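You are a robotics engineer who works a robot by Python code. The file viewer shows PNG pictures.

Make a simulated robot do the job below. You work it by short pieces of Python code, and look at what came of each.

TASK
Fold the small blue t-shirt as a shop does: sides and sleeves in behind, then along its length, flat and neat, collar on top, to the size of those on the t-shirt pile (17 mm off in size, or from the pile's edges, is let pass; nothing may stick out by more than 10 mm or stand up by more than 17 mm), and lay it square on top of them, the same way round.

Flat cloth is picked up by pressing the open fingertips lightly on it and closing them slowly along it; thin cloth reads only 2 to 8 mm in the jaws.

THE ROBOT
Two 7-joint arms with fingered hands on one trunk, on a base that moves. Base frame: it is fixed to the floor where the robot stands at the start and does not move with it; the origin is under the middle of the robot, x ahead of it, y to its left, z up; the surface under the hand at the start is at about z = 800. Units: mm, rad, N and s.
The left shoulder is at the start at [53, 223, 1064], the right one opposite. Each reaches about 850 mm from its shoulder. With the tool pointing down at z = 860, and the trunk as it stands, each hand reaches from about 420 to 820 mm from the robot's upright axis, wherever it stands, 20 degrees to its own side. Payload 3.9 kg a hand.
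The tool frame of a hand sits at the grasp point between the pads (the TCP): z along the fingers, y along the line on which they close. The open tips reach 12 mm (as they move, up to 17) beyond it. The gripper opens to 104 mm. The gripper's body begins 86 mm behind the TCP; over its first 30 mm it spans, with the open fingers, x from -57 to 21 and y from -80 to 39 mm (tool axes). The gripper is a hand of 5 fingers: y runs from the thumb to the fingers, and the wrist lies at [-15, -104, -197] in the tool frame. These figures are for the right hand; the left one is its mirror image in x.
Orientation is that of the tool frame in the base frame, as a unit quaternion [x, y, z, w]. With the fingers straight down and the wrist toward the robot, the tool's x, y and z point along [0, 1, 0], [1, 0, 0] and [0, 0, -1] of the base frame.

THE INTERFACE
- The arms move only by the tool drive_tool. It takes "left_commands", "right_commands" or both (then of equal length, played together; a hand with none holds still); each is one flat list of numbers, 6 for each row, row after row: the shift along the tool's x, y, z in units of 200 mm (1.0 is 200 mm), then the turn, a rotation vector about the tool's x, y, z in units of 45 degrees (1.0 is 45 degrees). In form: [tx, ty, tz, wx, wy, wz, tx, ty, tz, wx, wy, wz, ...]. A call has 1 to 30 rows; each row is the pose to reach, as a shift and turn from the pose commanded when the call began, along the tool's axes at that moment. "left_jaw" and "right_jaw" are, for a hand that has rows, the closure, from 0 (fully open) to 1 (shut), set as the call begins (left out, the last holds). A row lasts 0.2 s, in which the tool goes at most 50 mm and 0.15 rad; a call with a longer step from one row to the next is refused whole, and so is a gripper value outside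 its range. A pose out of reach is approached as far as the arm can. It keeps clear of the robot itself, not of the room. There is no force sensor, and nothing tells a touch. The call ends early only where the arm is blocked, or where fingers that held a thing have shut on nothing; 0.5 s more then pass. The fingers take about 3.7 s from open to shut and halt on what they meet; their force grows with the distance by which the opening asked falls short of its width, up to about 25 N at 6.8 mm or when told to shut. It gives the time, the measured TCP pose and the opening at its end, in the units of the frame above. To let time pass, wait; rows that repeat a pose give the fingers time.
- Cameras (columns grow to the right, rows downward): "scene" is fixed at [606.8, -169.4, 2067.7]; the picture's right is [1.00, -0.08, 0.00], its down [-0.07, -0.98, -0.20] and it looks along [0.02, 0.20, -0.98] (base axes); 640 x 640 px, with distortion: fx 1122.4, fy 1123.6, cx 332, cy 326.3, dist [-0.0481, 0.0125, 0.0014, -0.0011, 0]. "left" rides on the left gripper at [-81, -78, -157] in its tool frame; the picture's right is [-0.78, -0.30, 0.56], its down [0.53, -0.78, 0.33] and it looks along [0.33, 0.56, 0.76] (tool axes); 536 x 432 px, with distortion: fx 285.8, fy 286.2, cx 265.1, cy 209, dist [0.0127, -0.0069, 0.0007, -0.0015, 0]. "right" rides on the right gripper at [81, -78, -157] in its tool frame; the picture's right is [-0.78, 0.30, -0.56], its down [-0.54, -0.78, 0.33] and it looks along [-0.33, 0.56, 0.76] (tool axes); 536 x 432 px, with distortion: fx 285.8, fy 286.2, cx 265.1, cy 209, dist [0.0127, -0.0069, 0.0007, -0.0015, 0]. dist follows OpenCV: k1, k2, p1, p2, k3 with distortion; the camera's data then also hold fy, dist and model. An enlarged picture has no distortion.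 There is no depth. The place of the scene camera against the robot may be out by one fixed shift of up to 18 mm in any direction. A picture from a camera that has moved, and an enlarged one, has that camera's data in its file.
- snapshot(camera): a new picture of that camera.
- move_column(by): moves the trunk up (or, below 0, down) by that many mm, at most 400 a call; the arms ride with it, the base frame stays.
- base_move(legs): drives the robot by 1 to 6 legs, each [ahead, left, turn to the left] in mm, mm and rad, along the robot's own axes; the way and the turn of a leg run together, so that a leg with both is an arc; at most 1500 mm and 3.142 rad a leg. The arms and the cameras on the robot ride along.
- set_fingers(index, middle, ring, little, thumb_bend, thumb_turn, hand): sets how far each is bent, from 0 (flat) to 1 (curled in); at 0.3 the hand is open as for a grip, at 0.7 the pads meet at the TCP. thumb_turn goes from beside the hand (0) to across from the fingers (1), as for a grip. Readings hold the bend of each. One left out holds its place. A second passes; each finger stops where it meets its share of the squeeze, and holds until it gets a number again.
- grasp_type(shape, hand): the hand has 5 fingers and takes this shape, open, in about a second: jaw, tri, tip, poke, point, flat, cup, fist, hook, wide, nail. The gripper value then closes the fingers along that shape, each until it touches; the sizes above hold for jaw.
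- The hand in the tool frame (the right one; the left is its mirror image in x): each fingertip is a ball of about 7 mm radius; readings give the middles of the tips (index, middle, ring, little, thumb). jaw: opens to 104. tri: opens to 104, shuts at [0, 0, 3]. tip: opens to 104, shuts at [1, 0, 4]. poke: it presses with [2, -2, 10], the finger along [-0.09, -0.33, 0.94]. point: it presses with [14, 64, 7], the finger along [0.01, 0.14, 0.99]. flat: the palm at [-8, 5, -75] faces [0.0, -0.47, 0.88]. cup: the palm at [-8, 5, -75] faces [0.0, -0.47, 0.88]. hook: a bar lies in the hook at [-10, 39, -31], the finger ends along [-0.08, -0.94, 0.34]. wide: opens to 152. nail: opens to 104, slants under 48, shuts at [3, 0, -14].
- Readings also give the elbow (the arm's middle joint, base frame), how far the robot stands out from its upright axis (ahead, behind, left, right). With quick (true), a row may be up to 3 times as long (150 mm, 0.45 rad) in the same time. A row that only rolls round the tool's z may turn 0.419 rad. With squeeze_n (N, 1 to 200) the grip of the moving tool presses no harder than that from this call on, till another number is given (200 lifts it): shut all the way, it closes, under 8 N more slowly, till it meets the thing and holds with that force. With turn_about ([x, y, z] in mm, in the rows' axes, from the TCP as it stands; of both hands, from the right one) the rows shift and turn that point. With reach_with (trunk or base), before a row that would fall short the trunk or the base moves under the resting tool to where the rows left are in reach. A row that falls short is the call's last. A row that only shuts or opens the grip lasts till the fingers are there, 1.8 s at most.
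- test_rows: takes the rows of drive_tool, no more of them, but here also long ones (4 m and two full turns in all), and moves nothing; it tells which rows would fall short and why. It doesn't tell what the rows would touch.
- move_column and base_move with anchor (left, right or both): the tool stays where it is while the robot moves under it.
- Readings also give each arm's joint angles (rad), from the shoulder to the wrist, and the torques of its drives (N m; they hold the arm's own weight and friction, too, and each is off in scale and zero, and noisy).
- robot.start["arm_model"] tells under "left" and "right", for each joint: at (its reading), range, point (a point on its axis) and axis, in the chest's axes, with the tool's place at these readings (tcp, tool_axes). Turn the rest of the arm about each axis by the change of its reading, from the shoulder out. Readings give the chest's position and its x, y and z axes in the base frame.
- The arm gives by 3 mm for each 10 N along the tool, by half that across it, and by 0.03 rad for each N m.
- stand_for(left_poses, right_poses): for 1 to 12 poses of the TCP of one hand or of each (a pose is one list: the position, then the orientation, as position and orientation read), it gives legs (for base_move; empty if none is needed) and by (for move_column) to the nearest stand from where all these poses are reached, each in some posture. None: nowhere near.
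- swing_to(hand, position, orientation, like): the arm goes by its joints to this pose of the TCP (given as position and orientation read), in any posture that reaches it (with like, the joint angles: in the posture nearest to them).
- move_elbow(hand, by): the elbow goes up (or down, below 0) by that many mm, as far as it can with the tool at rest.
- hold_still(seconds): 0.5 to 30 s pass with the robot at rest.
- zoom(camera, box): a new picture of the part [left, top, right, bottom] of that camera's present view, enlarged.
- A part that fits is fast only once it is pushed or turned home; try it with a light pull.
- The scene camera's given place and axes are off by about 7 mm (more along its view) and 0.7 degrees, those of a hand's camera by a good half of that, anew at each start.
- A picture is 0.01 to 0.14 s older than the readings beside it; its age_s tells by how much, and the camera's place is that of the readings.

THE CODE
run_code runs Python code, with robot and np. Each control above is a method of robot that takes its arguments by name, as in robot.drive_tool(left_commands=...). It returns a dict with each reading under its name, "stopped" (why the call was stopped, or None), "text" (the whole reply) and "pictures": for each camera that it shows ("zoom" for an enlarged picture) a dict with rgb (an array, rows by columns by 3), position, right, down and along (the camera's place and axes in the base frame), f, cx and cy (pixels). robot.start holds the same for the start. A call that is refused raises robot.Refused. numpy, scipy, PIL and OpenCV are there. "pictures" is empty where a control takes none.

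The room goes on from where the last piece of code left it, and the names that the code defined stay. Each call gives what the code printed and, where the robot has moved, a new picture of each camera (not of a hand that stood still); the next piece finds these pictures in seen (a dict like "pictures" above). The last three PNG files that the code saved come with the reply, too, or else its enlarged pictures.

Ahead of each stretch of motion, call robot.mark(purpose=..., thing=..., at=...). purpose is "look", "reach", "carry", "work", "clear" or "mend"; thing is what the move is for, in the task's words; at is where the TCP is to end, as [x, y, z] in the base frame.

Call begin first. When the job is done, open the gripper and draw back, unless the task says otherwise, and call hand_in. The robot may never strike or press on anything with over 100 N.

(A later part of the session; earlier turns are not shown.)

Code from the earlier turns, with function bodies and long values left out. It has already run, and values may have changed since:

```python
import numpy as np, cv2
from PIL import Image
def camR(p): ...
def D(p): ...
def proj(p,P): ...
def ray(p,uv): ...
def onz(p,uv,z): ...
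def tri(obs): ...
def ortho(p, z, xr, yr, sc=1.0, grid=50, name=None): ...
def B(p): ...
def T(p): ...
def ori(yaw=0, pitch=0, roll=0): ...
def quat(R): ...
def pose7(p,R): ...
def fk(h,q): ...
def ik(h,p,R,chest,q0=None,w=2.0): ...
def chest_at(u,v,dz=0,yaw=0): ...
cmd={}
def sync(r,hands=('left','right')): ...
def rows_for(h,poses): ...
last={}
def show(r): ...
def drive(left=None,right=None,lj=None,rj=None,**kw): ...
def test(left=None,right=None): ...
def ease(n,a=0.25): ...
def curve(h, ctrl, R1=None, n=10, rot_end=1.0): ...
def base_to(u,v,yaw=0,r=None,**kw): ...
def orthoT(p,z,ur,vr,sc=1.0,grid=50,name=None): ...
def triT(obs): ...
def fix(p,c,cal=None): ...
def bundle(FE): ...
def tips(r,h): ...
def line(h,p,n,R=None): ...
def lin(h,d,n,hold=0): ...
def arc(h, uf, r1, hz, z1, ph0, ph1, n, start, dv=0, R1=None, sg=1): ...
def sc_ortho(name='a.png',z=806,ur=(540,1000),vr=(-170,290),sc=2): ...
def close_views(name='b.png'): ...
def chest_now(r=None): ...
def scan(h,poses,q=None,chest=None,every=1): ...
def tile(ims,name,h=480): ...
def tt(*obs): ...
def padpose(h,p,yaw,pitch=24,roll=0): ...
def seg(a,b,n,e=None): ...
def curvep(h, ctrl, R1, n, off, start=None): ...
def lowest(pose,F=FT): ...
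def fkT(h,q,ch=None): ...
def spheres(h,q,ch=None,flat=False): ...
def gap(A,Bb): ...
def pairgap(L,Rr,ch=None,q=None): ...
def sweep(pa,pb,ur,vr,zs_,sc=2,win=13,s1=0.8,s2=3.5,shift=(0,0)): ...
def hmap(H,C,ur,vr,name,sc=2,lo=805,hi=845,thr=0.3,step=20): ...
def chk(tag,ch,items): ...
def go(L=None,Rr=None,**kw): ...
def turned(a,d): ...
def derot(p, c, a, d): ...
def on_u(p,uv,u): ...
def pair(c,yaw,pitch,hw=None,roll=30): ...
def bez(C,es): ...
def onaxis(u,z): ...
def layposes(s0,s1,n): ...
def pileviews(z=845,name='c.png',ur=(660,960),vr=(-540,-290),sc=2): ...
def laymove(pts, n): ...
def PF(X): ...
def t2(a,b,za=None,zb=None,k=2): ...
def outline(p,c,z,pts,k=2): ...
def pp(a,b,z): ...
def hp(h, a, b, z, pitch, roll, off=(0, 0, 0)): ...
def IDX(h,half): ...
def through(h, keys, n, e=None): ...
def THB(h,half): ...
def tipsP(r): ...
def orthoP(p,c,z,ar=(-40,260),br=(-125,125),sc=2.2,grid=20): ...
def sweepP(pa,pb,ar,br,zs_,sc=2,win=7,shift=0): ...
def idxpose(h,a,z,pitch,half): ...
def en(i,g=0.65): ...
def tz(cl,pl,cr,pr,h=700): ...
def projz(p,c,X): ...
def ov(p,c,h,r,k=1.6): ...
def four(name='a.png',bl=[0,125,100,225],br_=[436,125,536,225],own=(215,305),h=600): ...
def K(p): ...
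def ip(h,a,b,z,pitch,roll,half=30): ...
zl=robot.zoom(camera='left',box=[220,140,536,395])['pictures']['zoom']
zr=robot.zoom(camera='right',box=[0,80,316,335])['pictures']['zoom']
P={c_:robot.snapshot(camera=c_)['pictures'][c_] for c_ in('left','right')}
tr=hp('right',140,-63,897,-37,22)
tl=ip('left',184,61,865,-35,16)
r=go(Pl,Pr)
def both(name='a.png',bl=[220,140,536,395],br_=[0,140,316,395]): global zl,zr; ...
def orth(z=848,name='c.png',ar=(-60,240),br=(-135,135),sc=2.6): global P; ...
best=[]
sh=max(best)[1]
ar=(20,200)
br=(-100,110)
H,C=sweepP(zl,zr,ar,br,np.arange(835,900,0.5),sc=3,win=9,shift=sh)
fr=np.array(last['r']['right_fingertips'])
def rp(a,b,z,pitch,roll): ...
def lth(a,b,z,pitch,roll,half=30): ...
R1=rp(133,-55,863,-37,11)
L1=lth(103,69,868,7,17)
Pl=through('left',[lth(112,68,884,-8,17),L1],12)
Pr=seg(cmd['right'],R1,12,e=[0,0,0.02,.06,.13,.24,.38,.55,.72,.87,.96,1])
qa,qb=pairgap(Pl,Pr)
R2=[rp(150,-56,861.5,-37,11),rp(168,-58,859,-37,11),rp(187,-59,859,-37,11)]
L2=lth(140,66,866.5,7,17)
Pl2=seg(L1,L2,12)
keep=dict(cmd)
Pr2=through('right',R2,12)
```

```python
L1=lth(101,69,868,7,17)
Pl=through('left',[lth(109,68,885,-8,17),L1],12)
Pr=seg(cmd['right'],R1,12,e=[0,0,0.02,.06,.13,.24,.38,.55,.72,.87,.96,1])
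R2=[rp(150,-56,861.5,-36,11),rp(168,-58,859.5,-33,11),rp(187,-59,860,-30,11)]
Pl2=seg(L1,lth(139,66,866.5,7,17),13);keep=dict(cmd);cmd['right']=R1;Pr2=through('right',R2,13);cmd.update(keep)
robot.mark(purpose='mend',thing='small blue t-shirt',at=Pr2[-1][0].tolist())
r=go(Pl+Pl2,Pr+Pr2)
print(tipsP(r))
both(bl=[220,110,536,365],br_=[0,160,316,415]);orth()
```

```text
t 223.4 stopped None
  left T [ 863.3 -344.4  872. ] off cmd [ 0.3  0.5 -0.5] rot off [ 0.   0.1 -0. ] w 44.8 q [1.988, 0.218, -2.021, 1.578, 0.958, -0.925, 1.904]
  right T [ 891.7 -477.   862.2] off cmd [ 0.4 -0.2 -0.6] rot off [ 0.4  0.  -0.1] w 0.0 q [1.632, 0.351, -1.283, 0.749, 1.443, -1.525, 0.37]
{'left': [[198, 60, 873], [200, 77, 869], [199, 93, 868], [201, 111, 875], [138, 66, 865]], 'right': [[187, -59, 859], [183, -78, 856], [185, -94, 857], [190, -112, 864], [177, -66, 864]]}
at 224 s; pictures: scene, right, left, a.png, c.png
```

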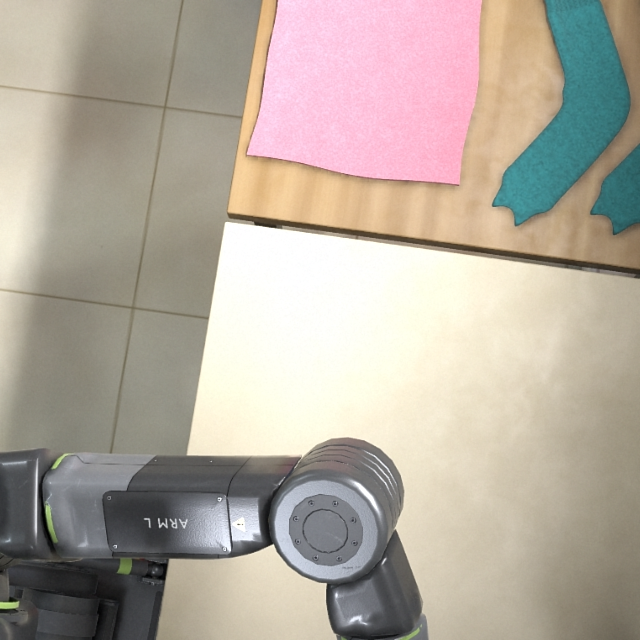

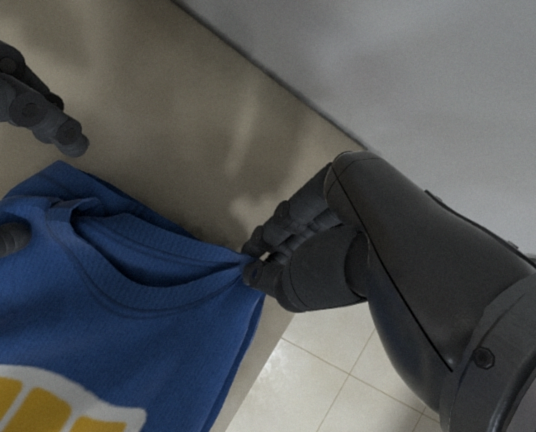

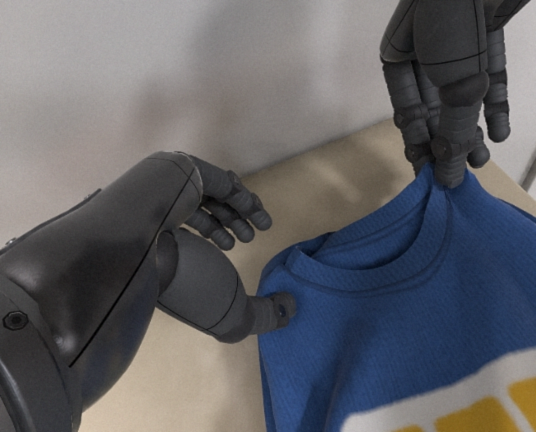

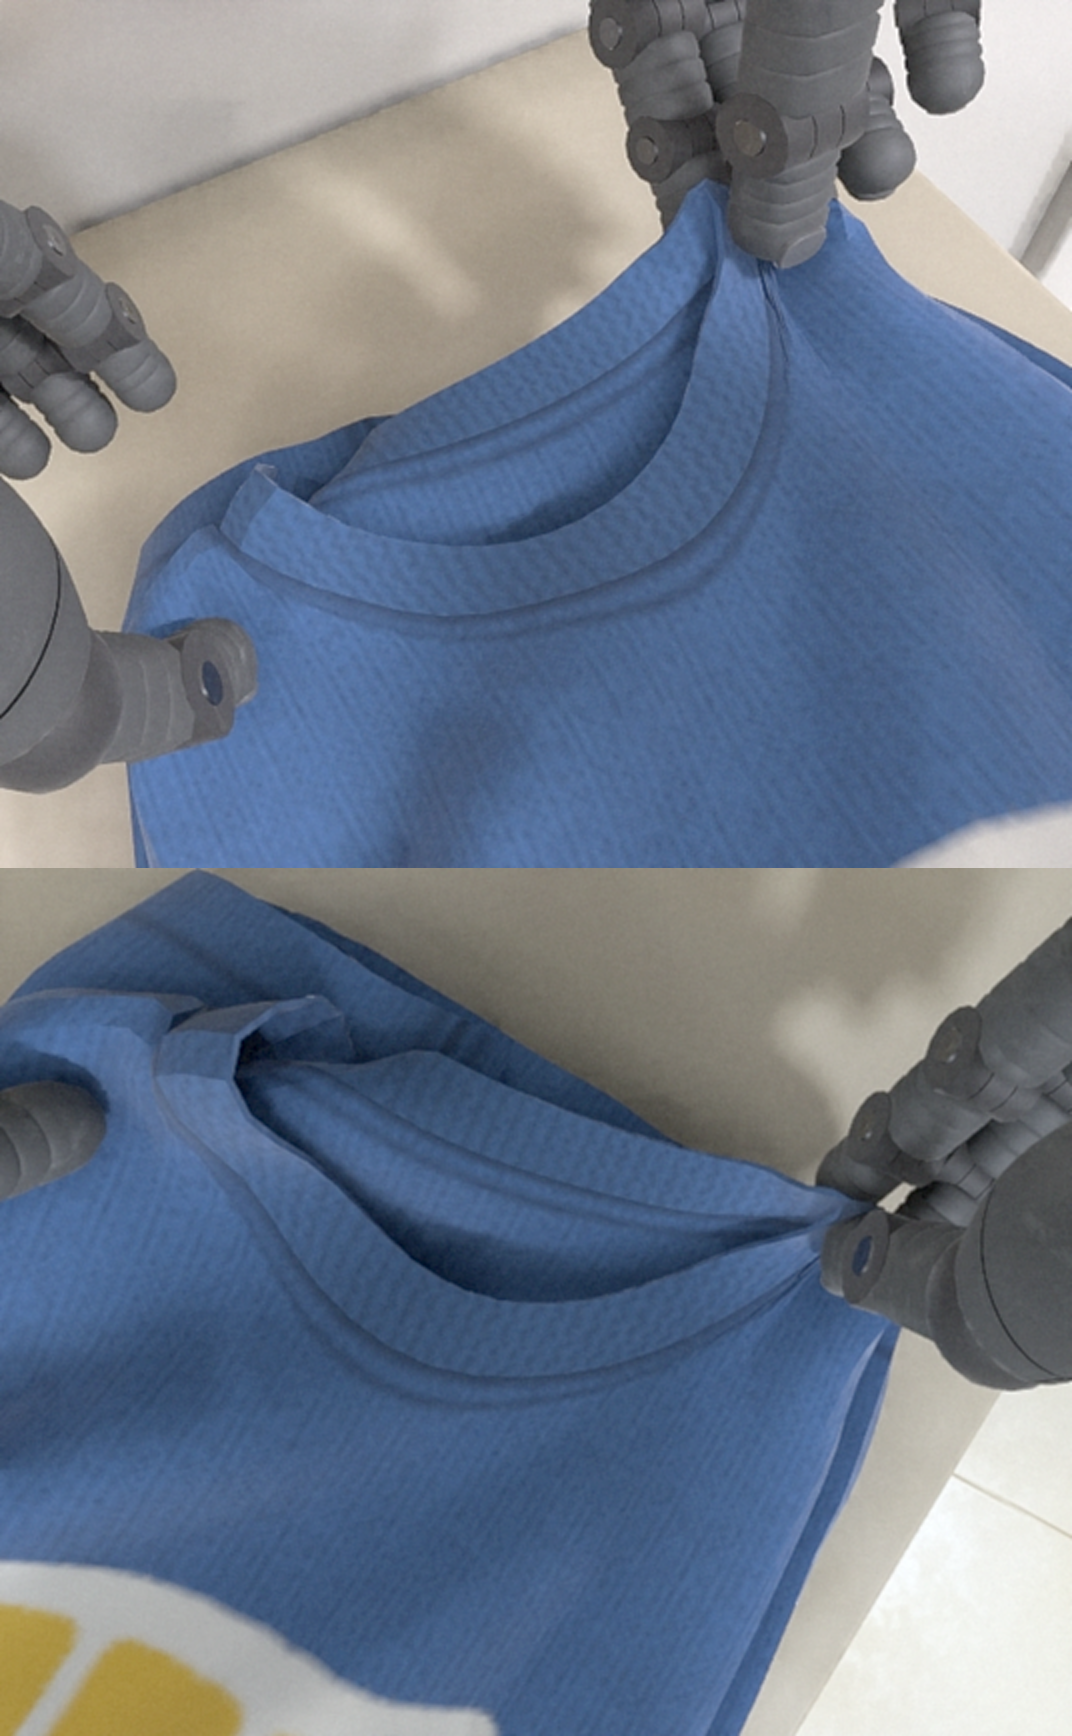

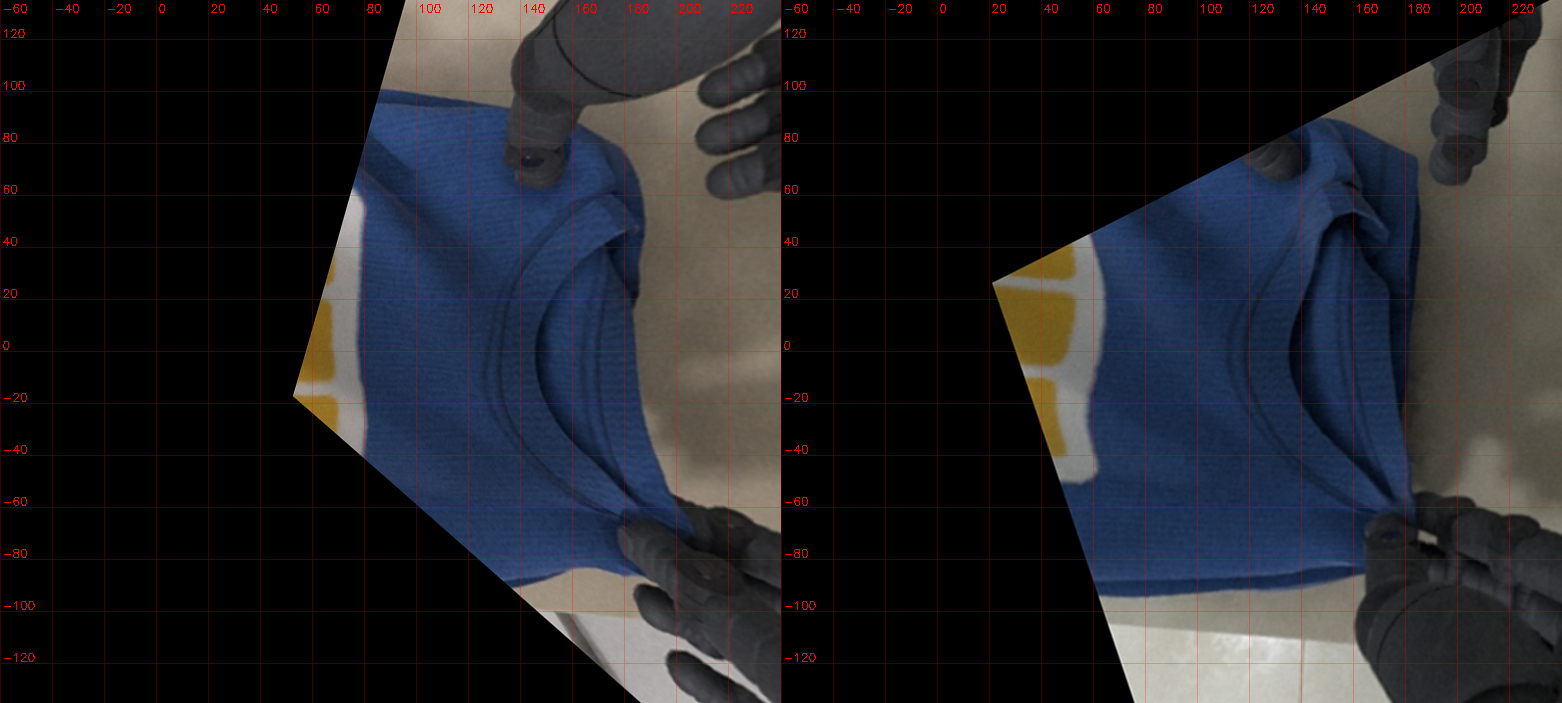

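```python
c=robot.zoom(camera='left',box=[245,215,365,315])['pictures']['zoom'];a=robot.zoom(camera='right',box=[0,165,135,275])['pictures']['zoom']
tile([en(c,.6),en(a,.55)],'a.png',h=760)
def heights(ar,br,name='b.png',fit=((100,170),(-45,45)),lo=838,hi=885,sc=3,step=10,shs=np.arange(-1,4.1,0.5),zr_=(835,895)):
    best=[]
    for sh in shs:
        H,C=sweepP(zl,zr,fit[0],fit[1],np.arange(838,885,1.0),sc=2,win=7,shift=sh);best.append((np.mean(C),sh))
    print('shift',max(best));sh=max(best)[1]
    H,C=sweepP(zl,zr,ar,br,np.arange(*zr_,0.5),sc=sc,win=9,shift=sh)
    hmap(H,C,ar,br,name,sc=sc,lo=lo,hi=hi,step=step);return H,C
H,C=heights((70,210),(-100,110))
```

```text
shift (np.float32(0.51622814), np.float64(-1.0))
at 224 s; pictures: a.png, b.png
```

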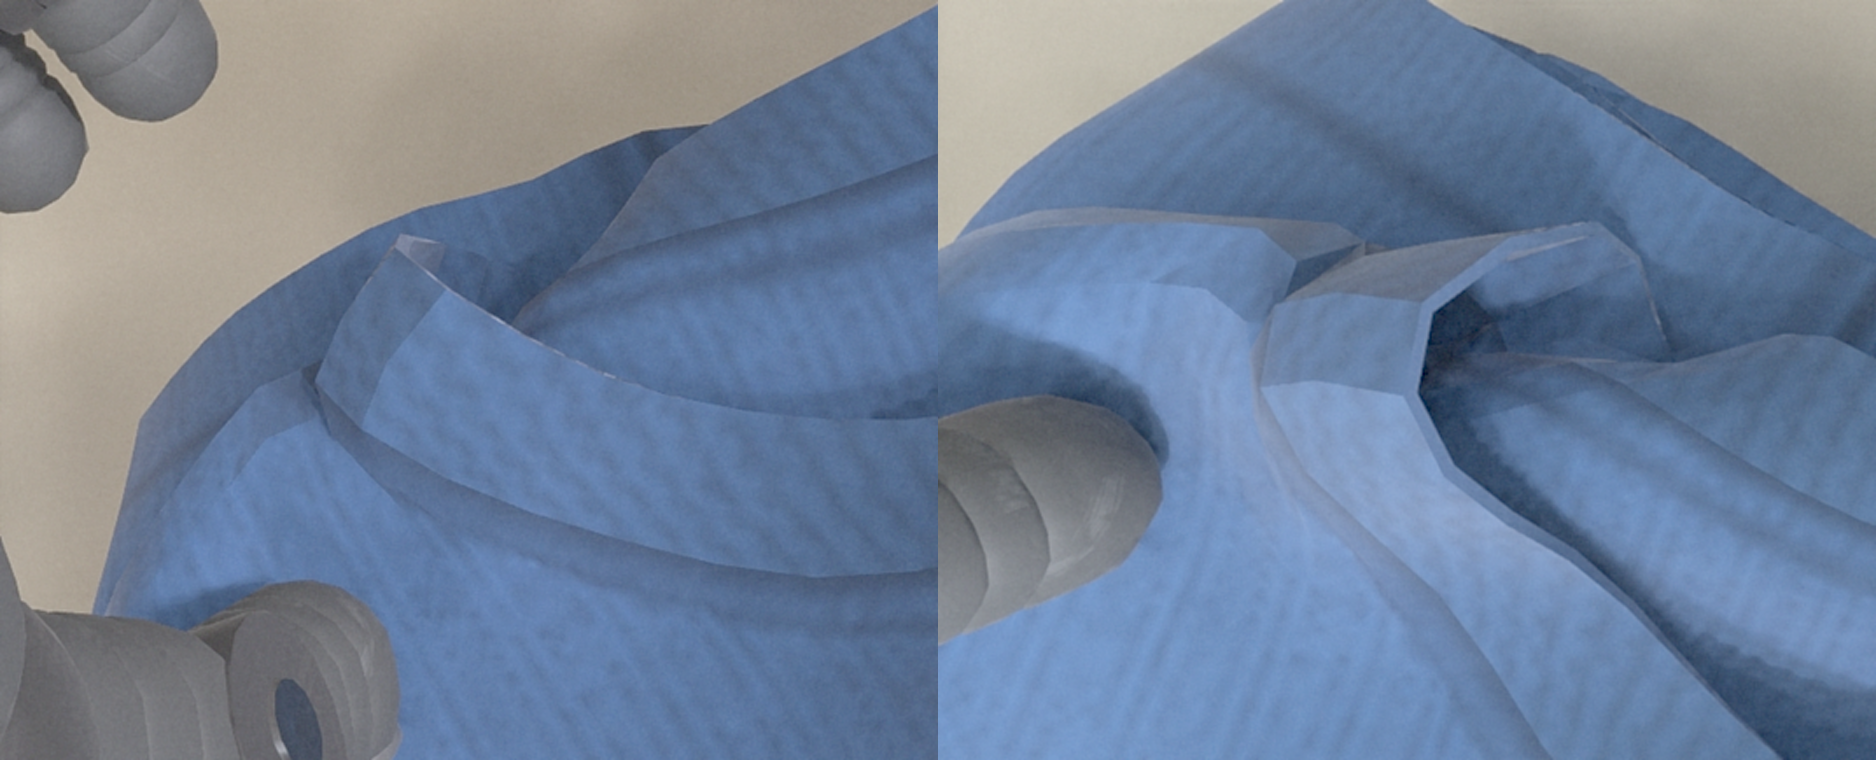

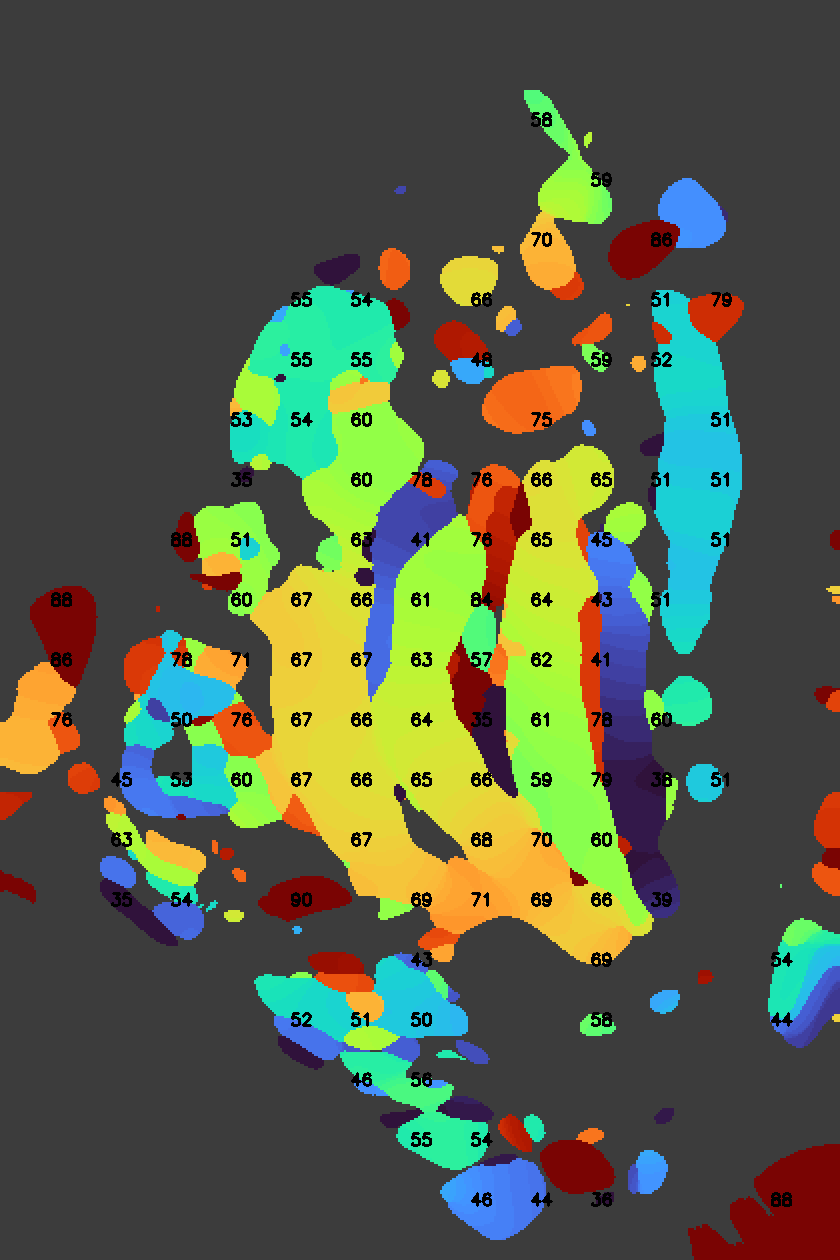

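```python
H,C=heights((70,210),(-100,110),shs=np.arange(-5,6.1,0.5))
print('tip',tz(c,(405,237),a,(1592-938,224),h=760))
print('tip2',tz(c,(443,243),a,(1640-938,260),h=760))
print('crest in',tz(c,(443,290),a,(1422-938,302),h=760))
print('crest out',tz(c,(365,420),a,(1272-938,303),h=760))
print('rib base',tz(c,(316,372),a,(1362-938,245),h=760))
print('band peak',tz(c,(660,155),a,(1800-938,335),h=760))
```

```text
shift (np.float32(0.55545175), np.float64(6.0))
tip (array([175.9,  44.1, 860.9]), np.float64(16.1))
tip2 (array([174.7,  40.6, 858.7]), np.float64(20.2))
crest in (array([165. ,  45.7, 871. ]), np.float64(6.5))
crest out (array([158.9,  56.4, 867.1]), np.float64(8.0))
rib base (array([166.,  57., 863.]), np.float64(9.1))
band peak (array([174.4,  22.4, 860.4]), np.float64(0.0))
at 224 s; pictures: b.png
```

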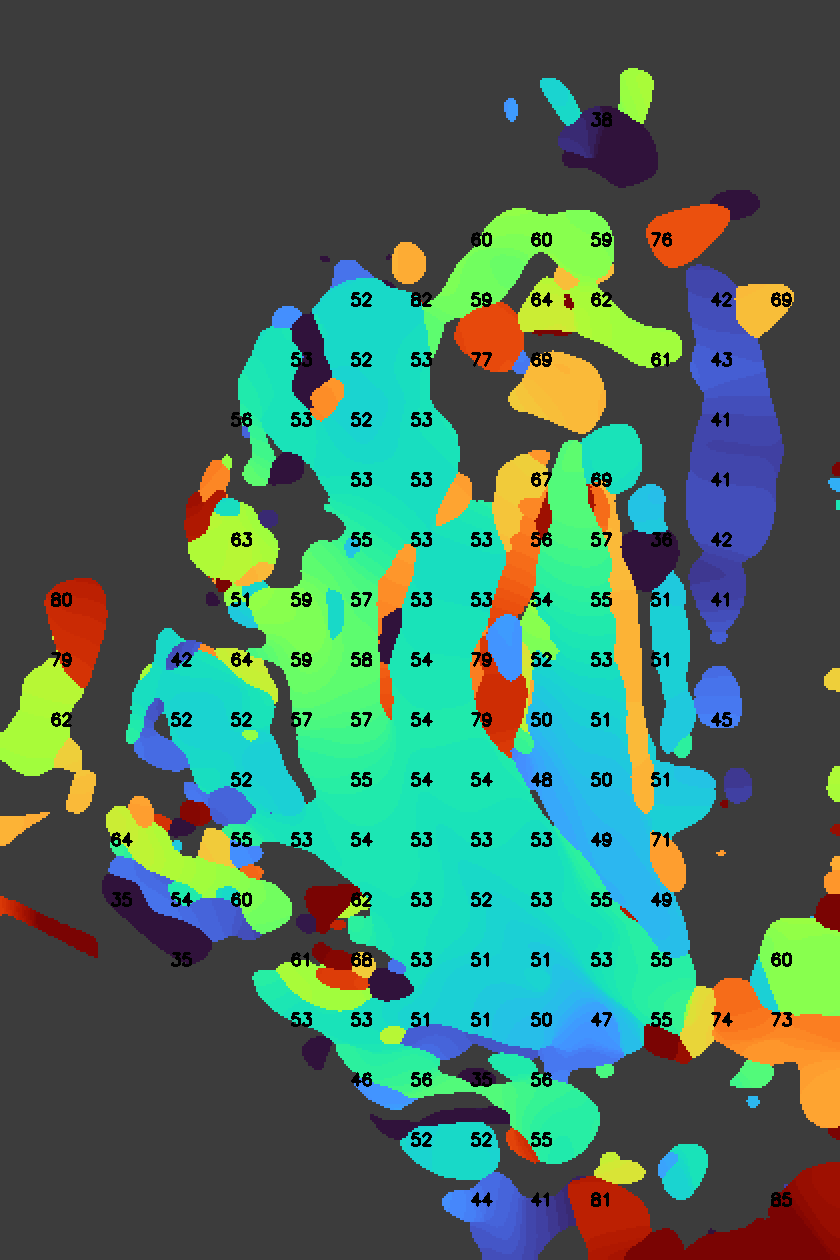

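```python
tr=hp('right',168,-67,905,-30,36)
Pr=seg(cmd['right'],tr,8)
pairgap([cmd['left']]*len(Pr),Pr);scan('right',Pr,every=4)
robot.mark(purpose='mend',thing='small blue t-shirt',at=Pr[-1][0].tolist())
r=go(None,Pr)
print(tipsP(r))
both(bl=[220,90,536,345],br_=[0,110,316,365])
c=robot.zoom(camera='left',box=[245,200,385,315])['pictures']['zoom'];a=robot.zoom(camera='right',box=[40,120,190,242])['pictures']['zoom']
tile([en(c,.6),en(a,.55)],'b.png',h=760)
```

```text
gap [ 96 100 106 108 107 108 108 108] err 0.0 margins 0.54 0.49 [ 1.98  0.21 -2.02  1.57  0.96 -0.92  1.9 ] [ 1.54  0.56 -1.09  0.96  1.66 -1.47  0.6 ]
   right [ 882. -478.  884.] err 0.0 margin 0.50 [ 1.59  0.46 -1.19  0.85  1.55 -1.51  0.48] elbow [ 595. -643. 1042.] wrist [ 893. -552. 1036.]
   right [ 873. -478.  905.] err 0.0 margin 0.54 [ 1.54  0.56 -1.09  0.96  1.66 -1.47  0.6 ] elbow [ 577. -674. 1029.] wrist [ 876. -581. 1040.]
t 225.6 stopped None
  left T [ 863.1 -344.6  872.1] off cmd [ 0.1  0.2 -0.4] rot off [-0.   0.2  0. ] w 44.8 q [1.988, 0.218, -2.021, 1.578, 0.958, -0.925, 1.904]
  right T [ 873.  -478.6  904.9] off cmd [ 0.5 -0.4 -0.1] rot off [ 0.3 -0.1 -0.1] w 0.0 q [1.532, 0.557, -1.075, 0.958, 1.641, -1.485, 0.593]
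{'left': [[198, 60, 874], [199, 77, 869], [199, 93, 868], [201, 111, 875], [138, 66, 865]], 'right': [[170, -59, 905], [164, -75, 895], [160, -90, 891], [162, -109, 891], [159, -66, 905]]}
at 227 s; pictures: scene, right, a.png, b.png
```

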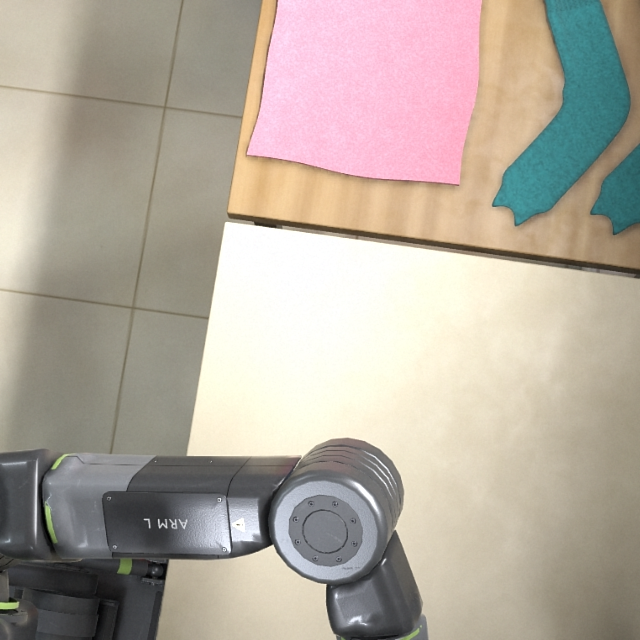

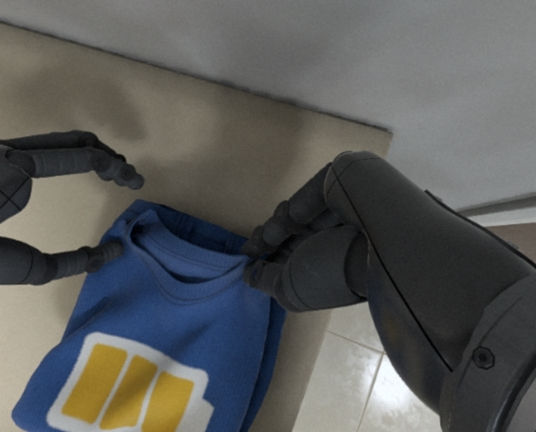

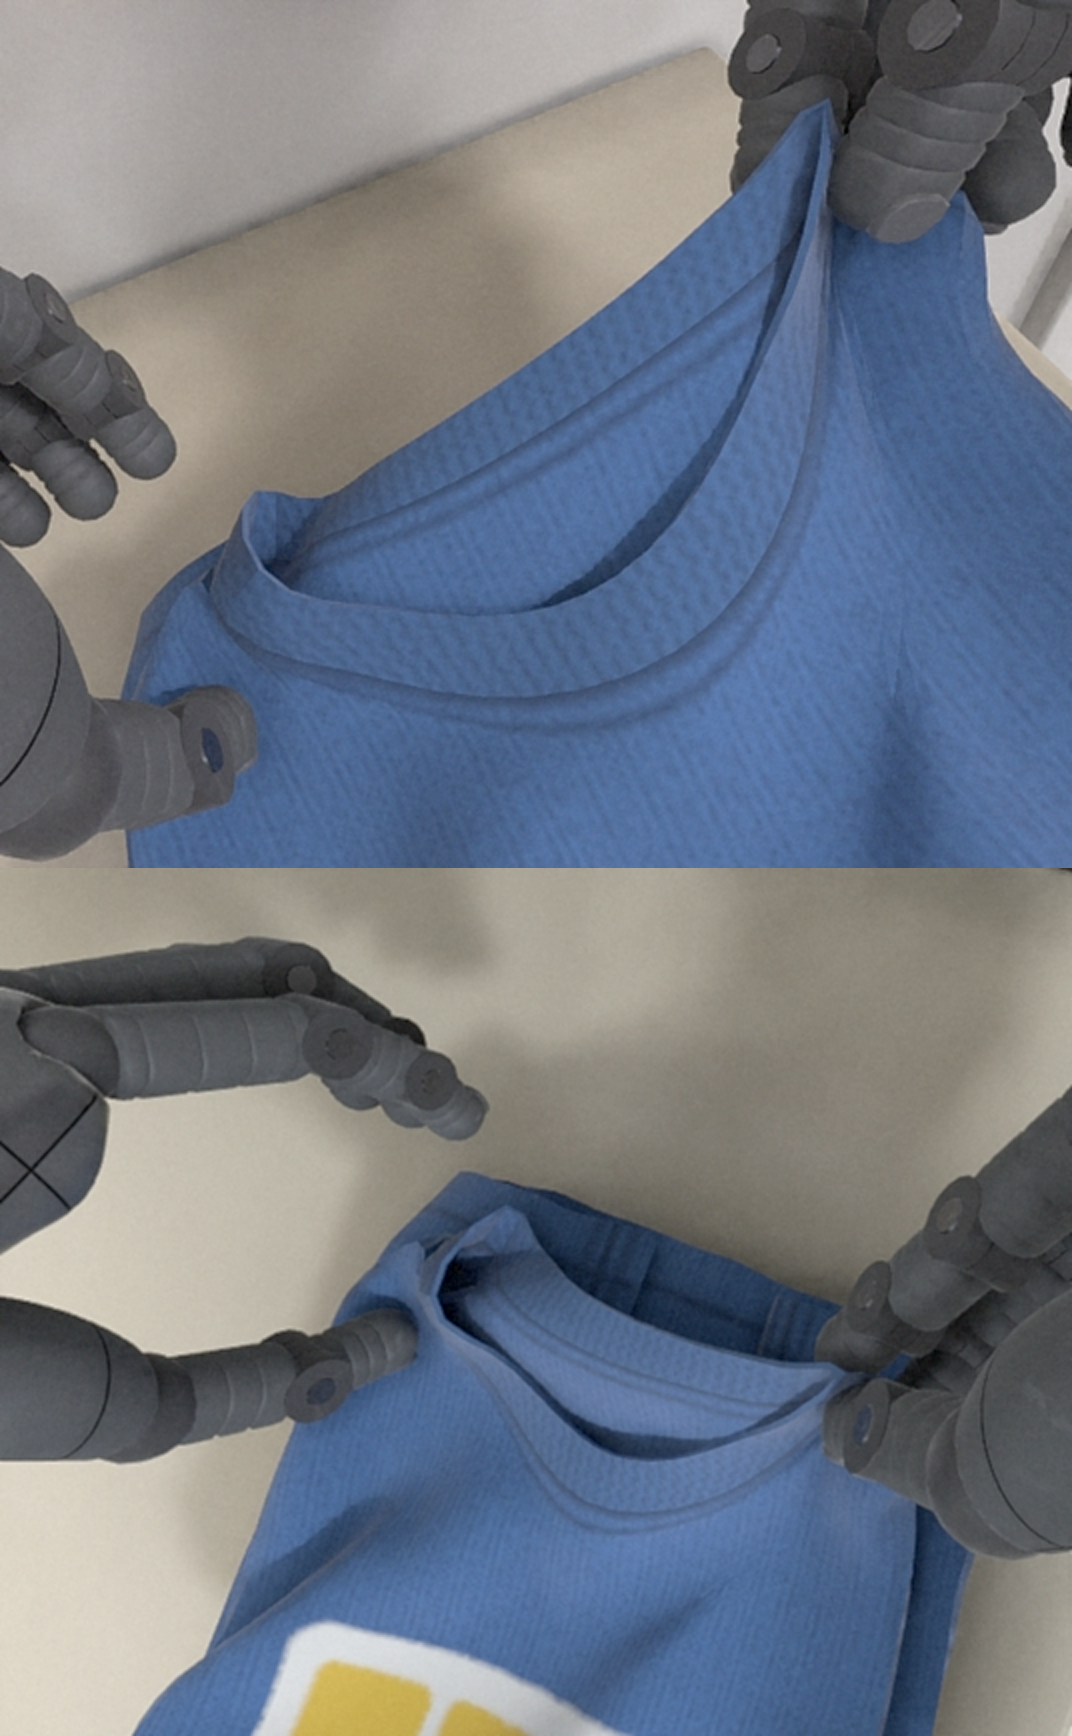

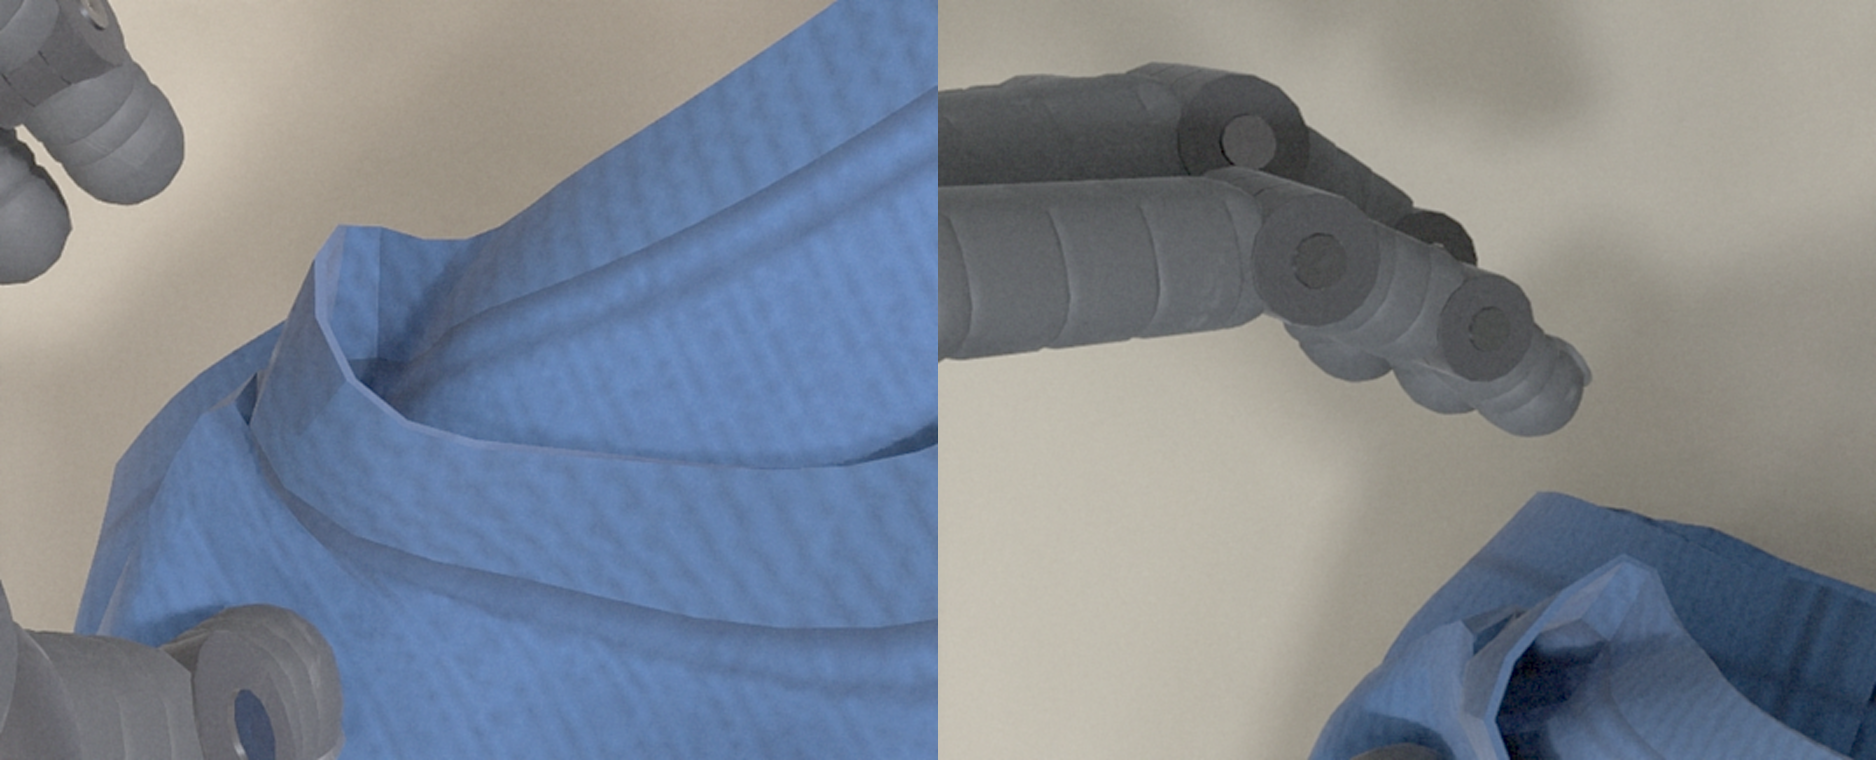

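```python
a=robot.zoom(camera='right',box=[100,190,190,263])['pictures']['zoom']
tile([en(c,.6),en(a,.5)],'b.png',h=760)
print('tip',t2((258,491),(505,1206-868)),t2((283,493),(522,1213-868)))
print('rib base',t2((205,580),(428,1250-868)))
H,C=heights((70,210),(-100,110),name='a.png',shs=np.arange(-3,6.1,0.5),hi=905,zr_=(835,915))
orth(z=855)
```

```text
tip (array([179.2,  42.3, 870.4]), np.float64(2.3)) (array([178.4,  38.2, 867.9]), np.float64(1.3))
rib base (array([163.7,  57.8, 872.8]), np.float64(3.3))
shift (np.float32(0.5027454), np.float64(5.0))
at 227 s; pictures: b.png, a.png, c.png
```

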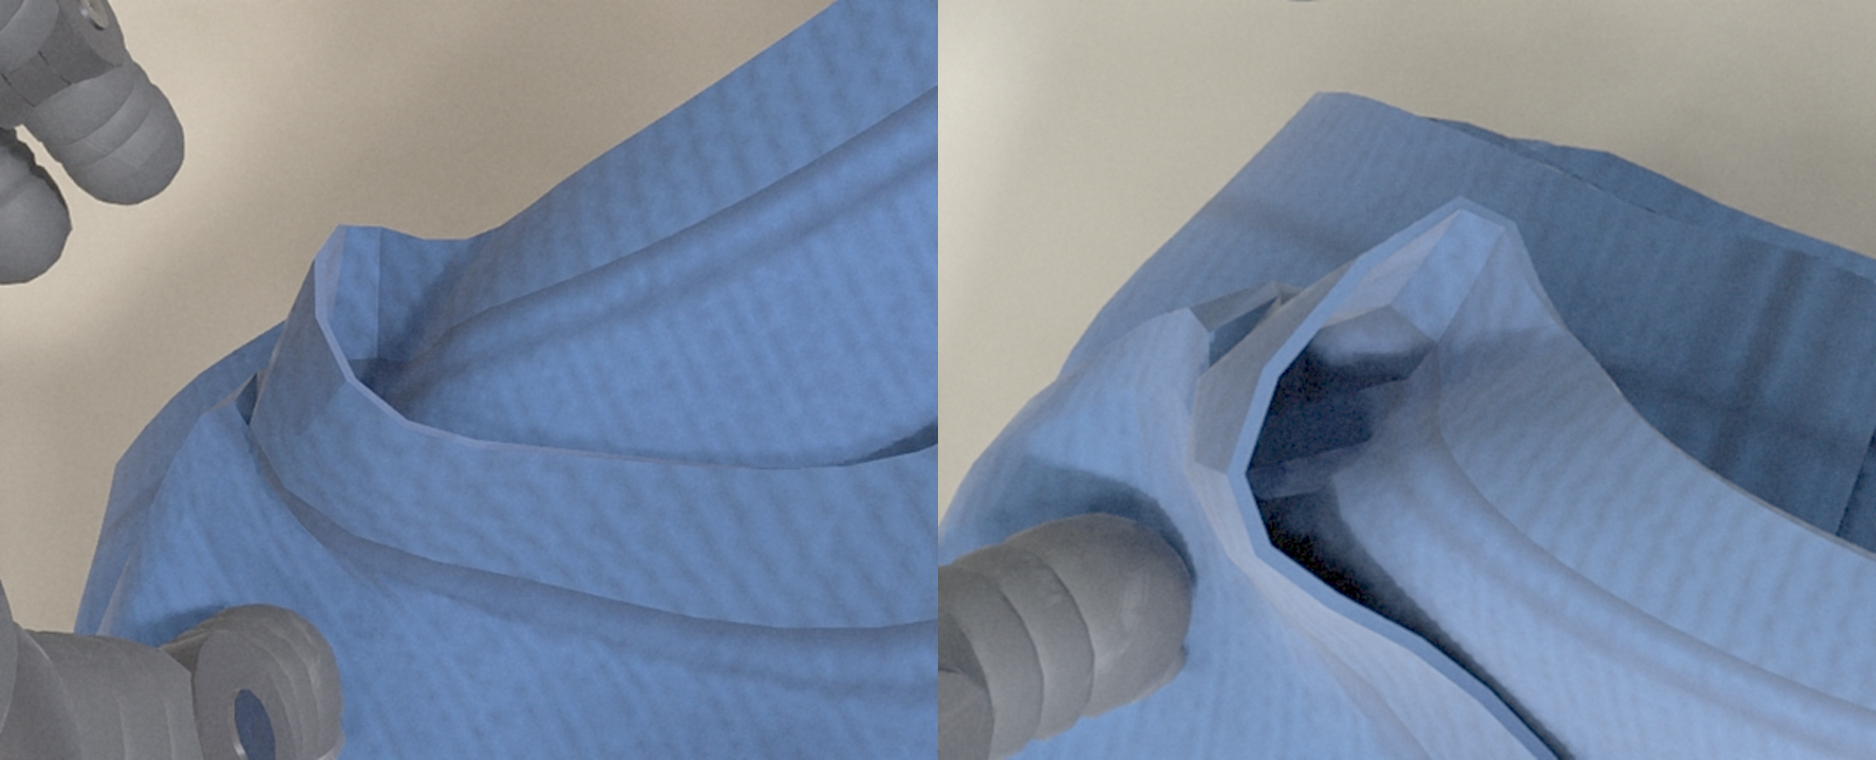

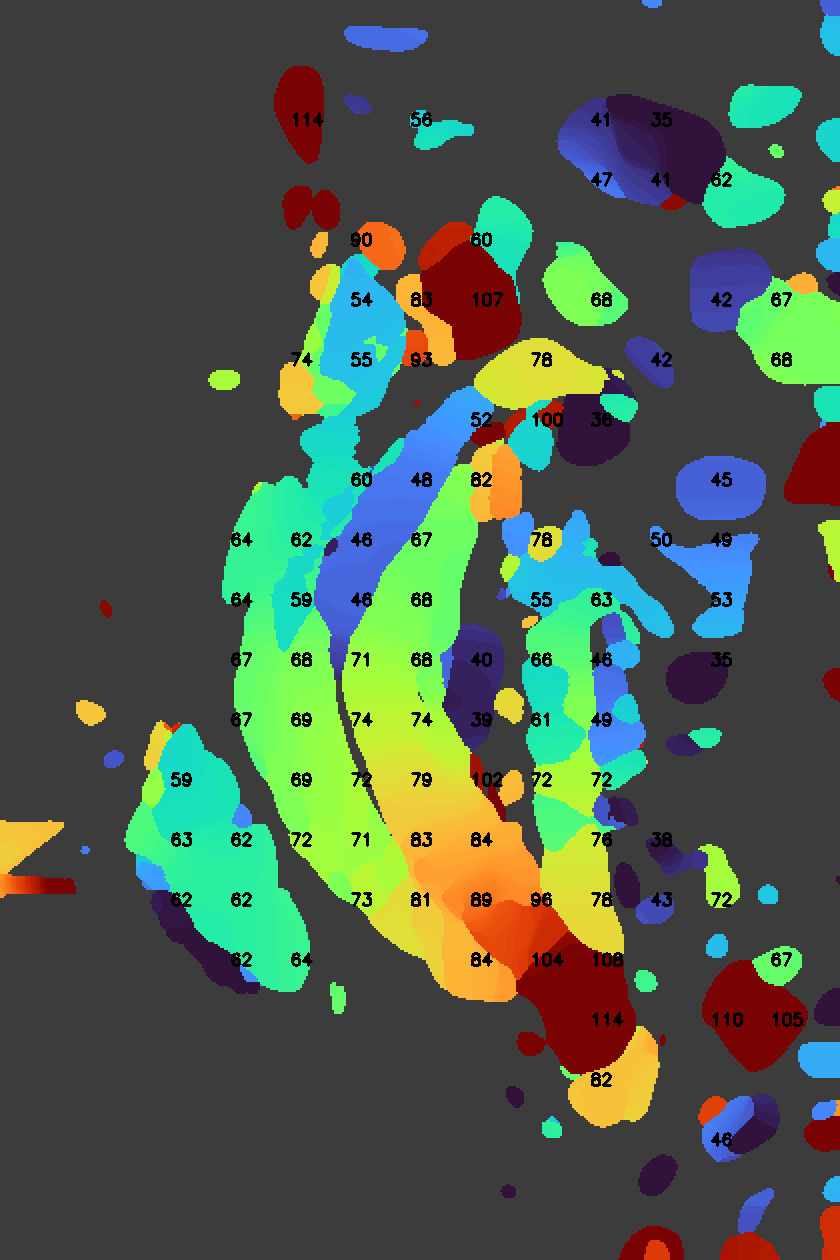

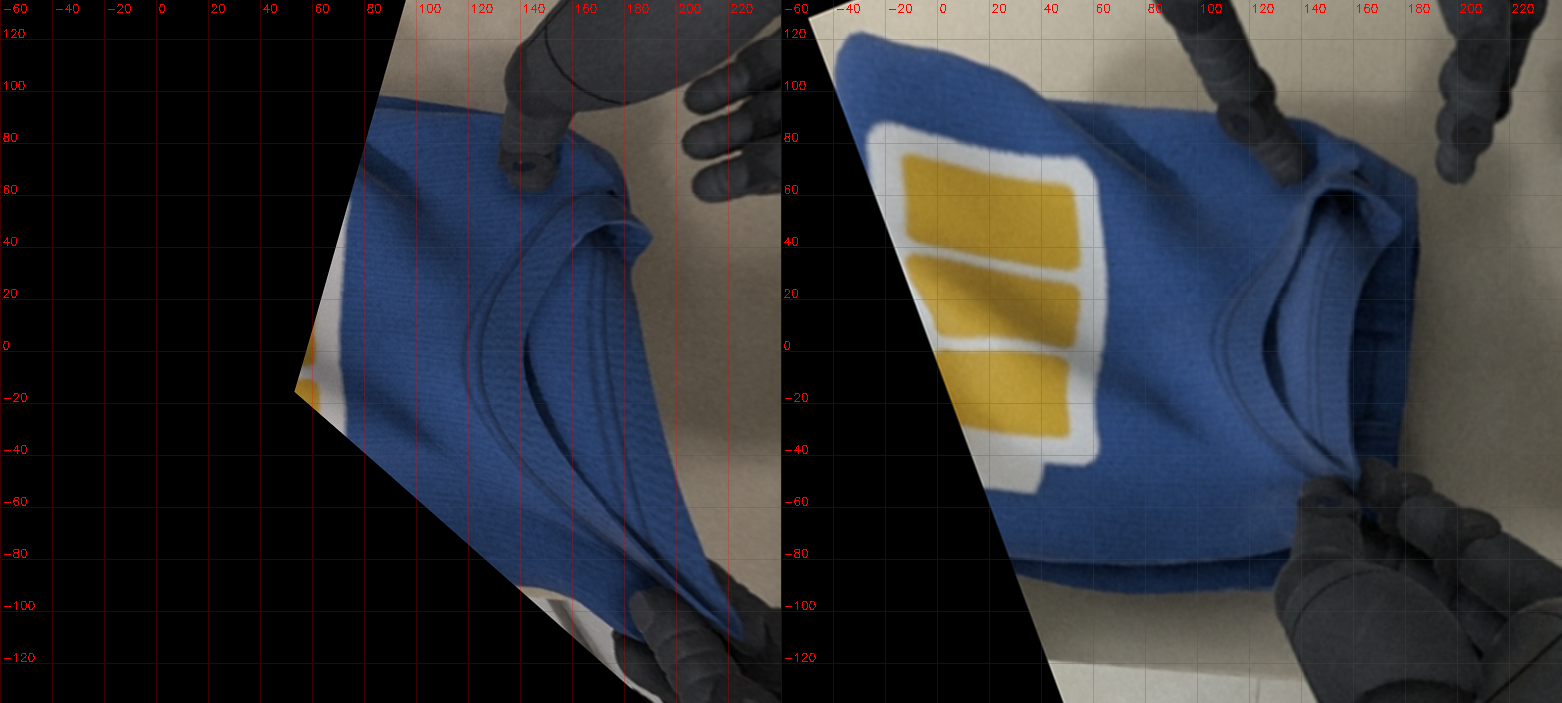

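```python
G=hp('left',170,45,870,-32,9)
mid=lth(136,60,882,-8,14)
Pl=through('left',[mid,G],11)
pairgap(Pl,[cmd['right']]*len(Pl));scan('left',Pl,every=4)
for p,R in Pl[::2]: print(np.round(PF(T(p+np.array([[-6,33,3.7],[11,33,4],[28,33,0],[0,-33,2.5]])@R.T))).tolist())
robot.mark(purpose='mend',thing='small blue t-shirt',at=G[0].tolist())
r=go(Pl,None,lj=0.48)
print(tipsP(r))
c=robot.zoom(camera='left',box=[225,200,365,315])['pictures']['zoom'];a=robot.zoom(camera='right',box=[80,160,200,257])['pictures']['zoom']
tile([en(c,.6),en(a,.55)],'b.png',h=760)
```

```text
gap [108 106 104  94  83  72  62  53  47  44  43] err 0.0 margins 0.25 0.53 [ 1.79 -0.16 -1.75  0.52  1.8  -1.39  0.86] [ 1.53  0.56 -1.07  0.96  1.64 -1.48  0.6 ]
   left [ 861. -350.  880.] err 0.0 margin 0.57 [ 1.96  0.17 -1.93  1.36  1.38 -0.99  1.52] elbow [ 634.  -33. 1145.] wrist [ 803. -302. 1032.]
   left [ 863. -360.  877.] err 0.0 margin 0.42 [ 1.86  0.02 -1.8   0.92  1.7  -1.23  1.1 ] elbow [ 639.  -84. 1114.] wrist [ 854. -317. 1041.]
   left [ 866. -366.  870.] err 0.0 margin 0.25 [ 1.79 -0.16 -1.75  0.52  1.8  -1.39  0.86] elbow [ 632. -140. 1093.] wrist [ 882. -326. 1034.]
[[201.0, 59.0, 875.0], [202.0, 76.0, 870.0], [202.0, 93.0, 869.0], [135.0, 66.0, 868.0]]
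[[199.0, 56.0, 876.0], [199.0, 73.0, 871.0], [199.0, 90.0, 870.0], [133.0, 63.0, 878.0]]
[[198.0, 52.0, 872.0], [197.0, 69.0, 868.0], [197.0, 86.0, 868.0], [133.0, 59.0, 884.0]]
[[197.0, 47.0, 865.0], [196.0, 64.0, 862.0], [196.0, 81.0, 862.0], [135.0, 54.0, 887.0]]
[[197.0, 42.0, 856.0], [195.0, 58.0, 853.0], [196.0, 76.0, 854.0], [138.0, 48.0, 887.0]]
[[197.0, 38.0, 850.0], [195.0, 55.0, 848.0], [196.0, 73.0, 849.0], [141.0, 45.0, 885.0]]
t 229.5 stopped None
  left T [ 867.2 -367.1  869.8] off cmd [ 1.  -0.8 -0.2] rot off [ 0.2 -0.1 -0. ] w 52.3 q [1.796, -0.141, -1.714, 0.543, 1.768, -1.403, 0.876]
  right T [ 873.1 -478.8  904.6] off cmd [ 0.5 -0.6 -0.4] rot off [ 0.3 -0.2 -0.1] w 0.0 q [1.538, 0.56, -1.073, 0.967, 1.642, -1.489, 0.6]
{'left': [[198, 37, 849], [196, 55, 847], [197, 71, 848], [204, 89, 854], [139, 43, 886]], 'right': [[170, -59, 905], [164, -75, 895], [160, -90, 890], [162, -109, 890], [159, -66, 905]]}
at 230 s; pictures: scene, left, b.png
```

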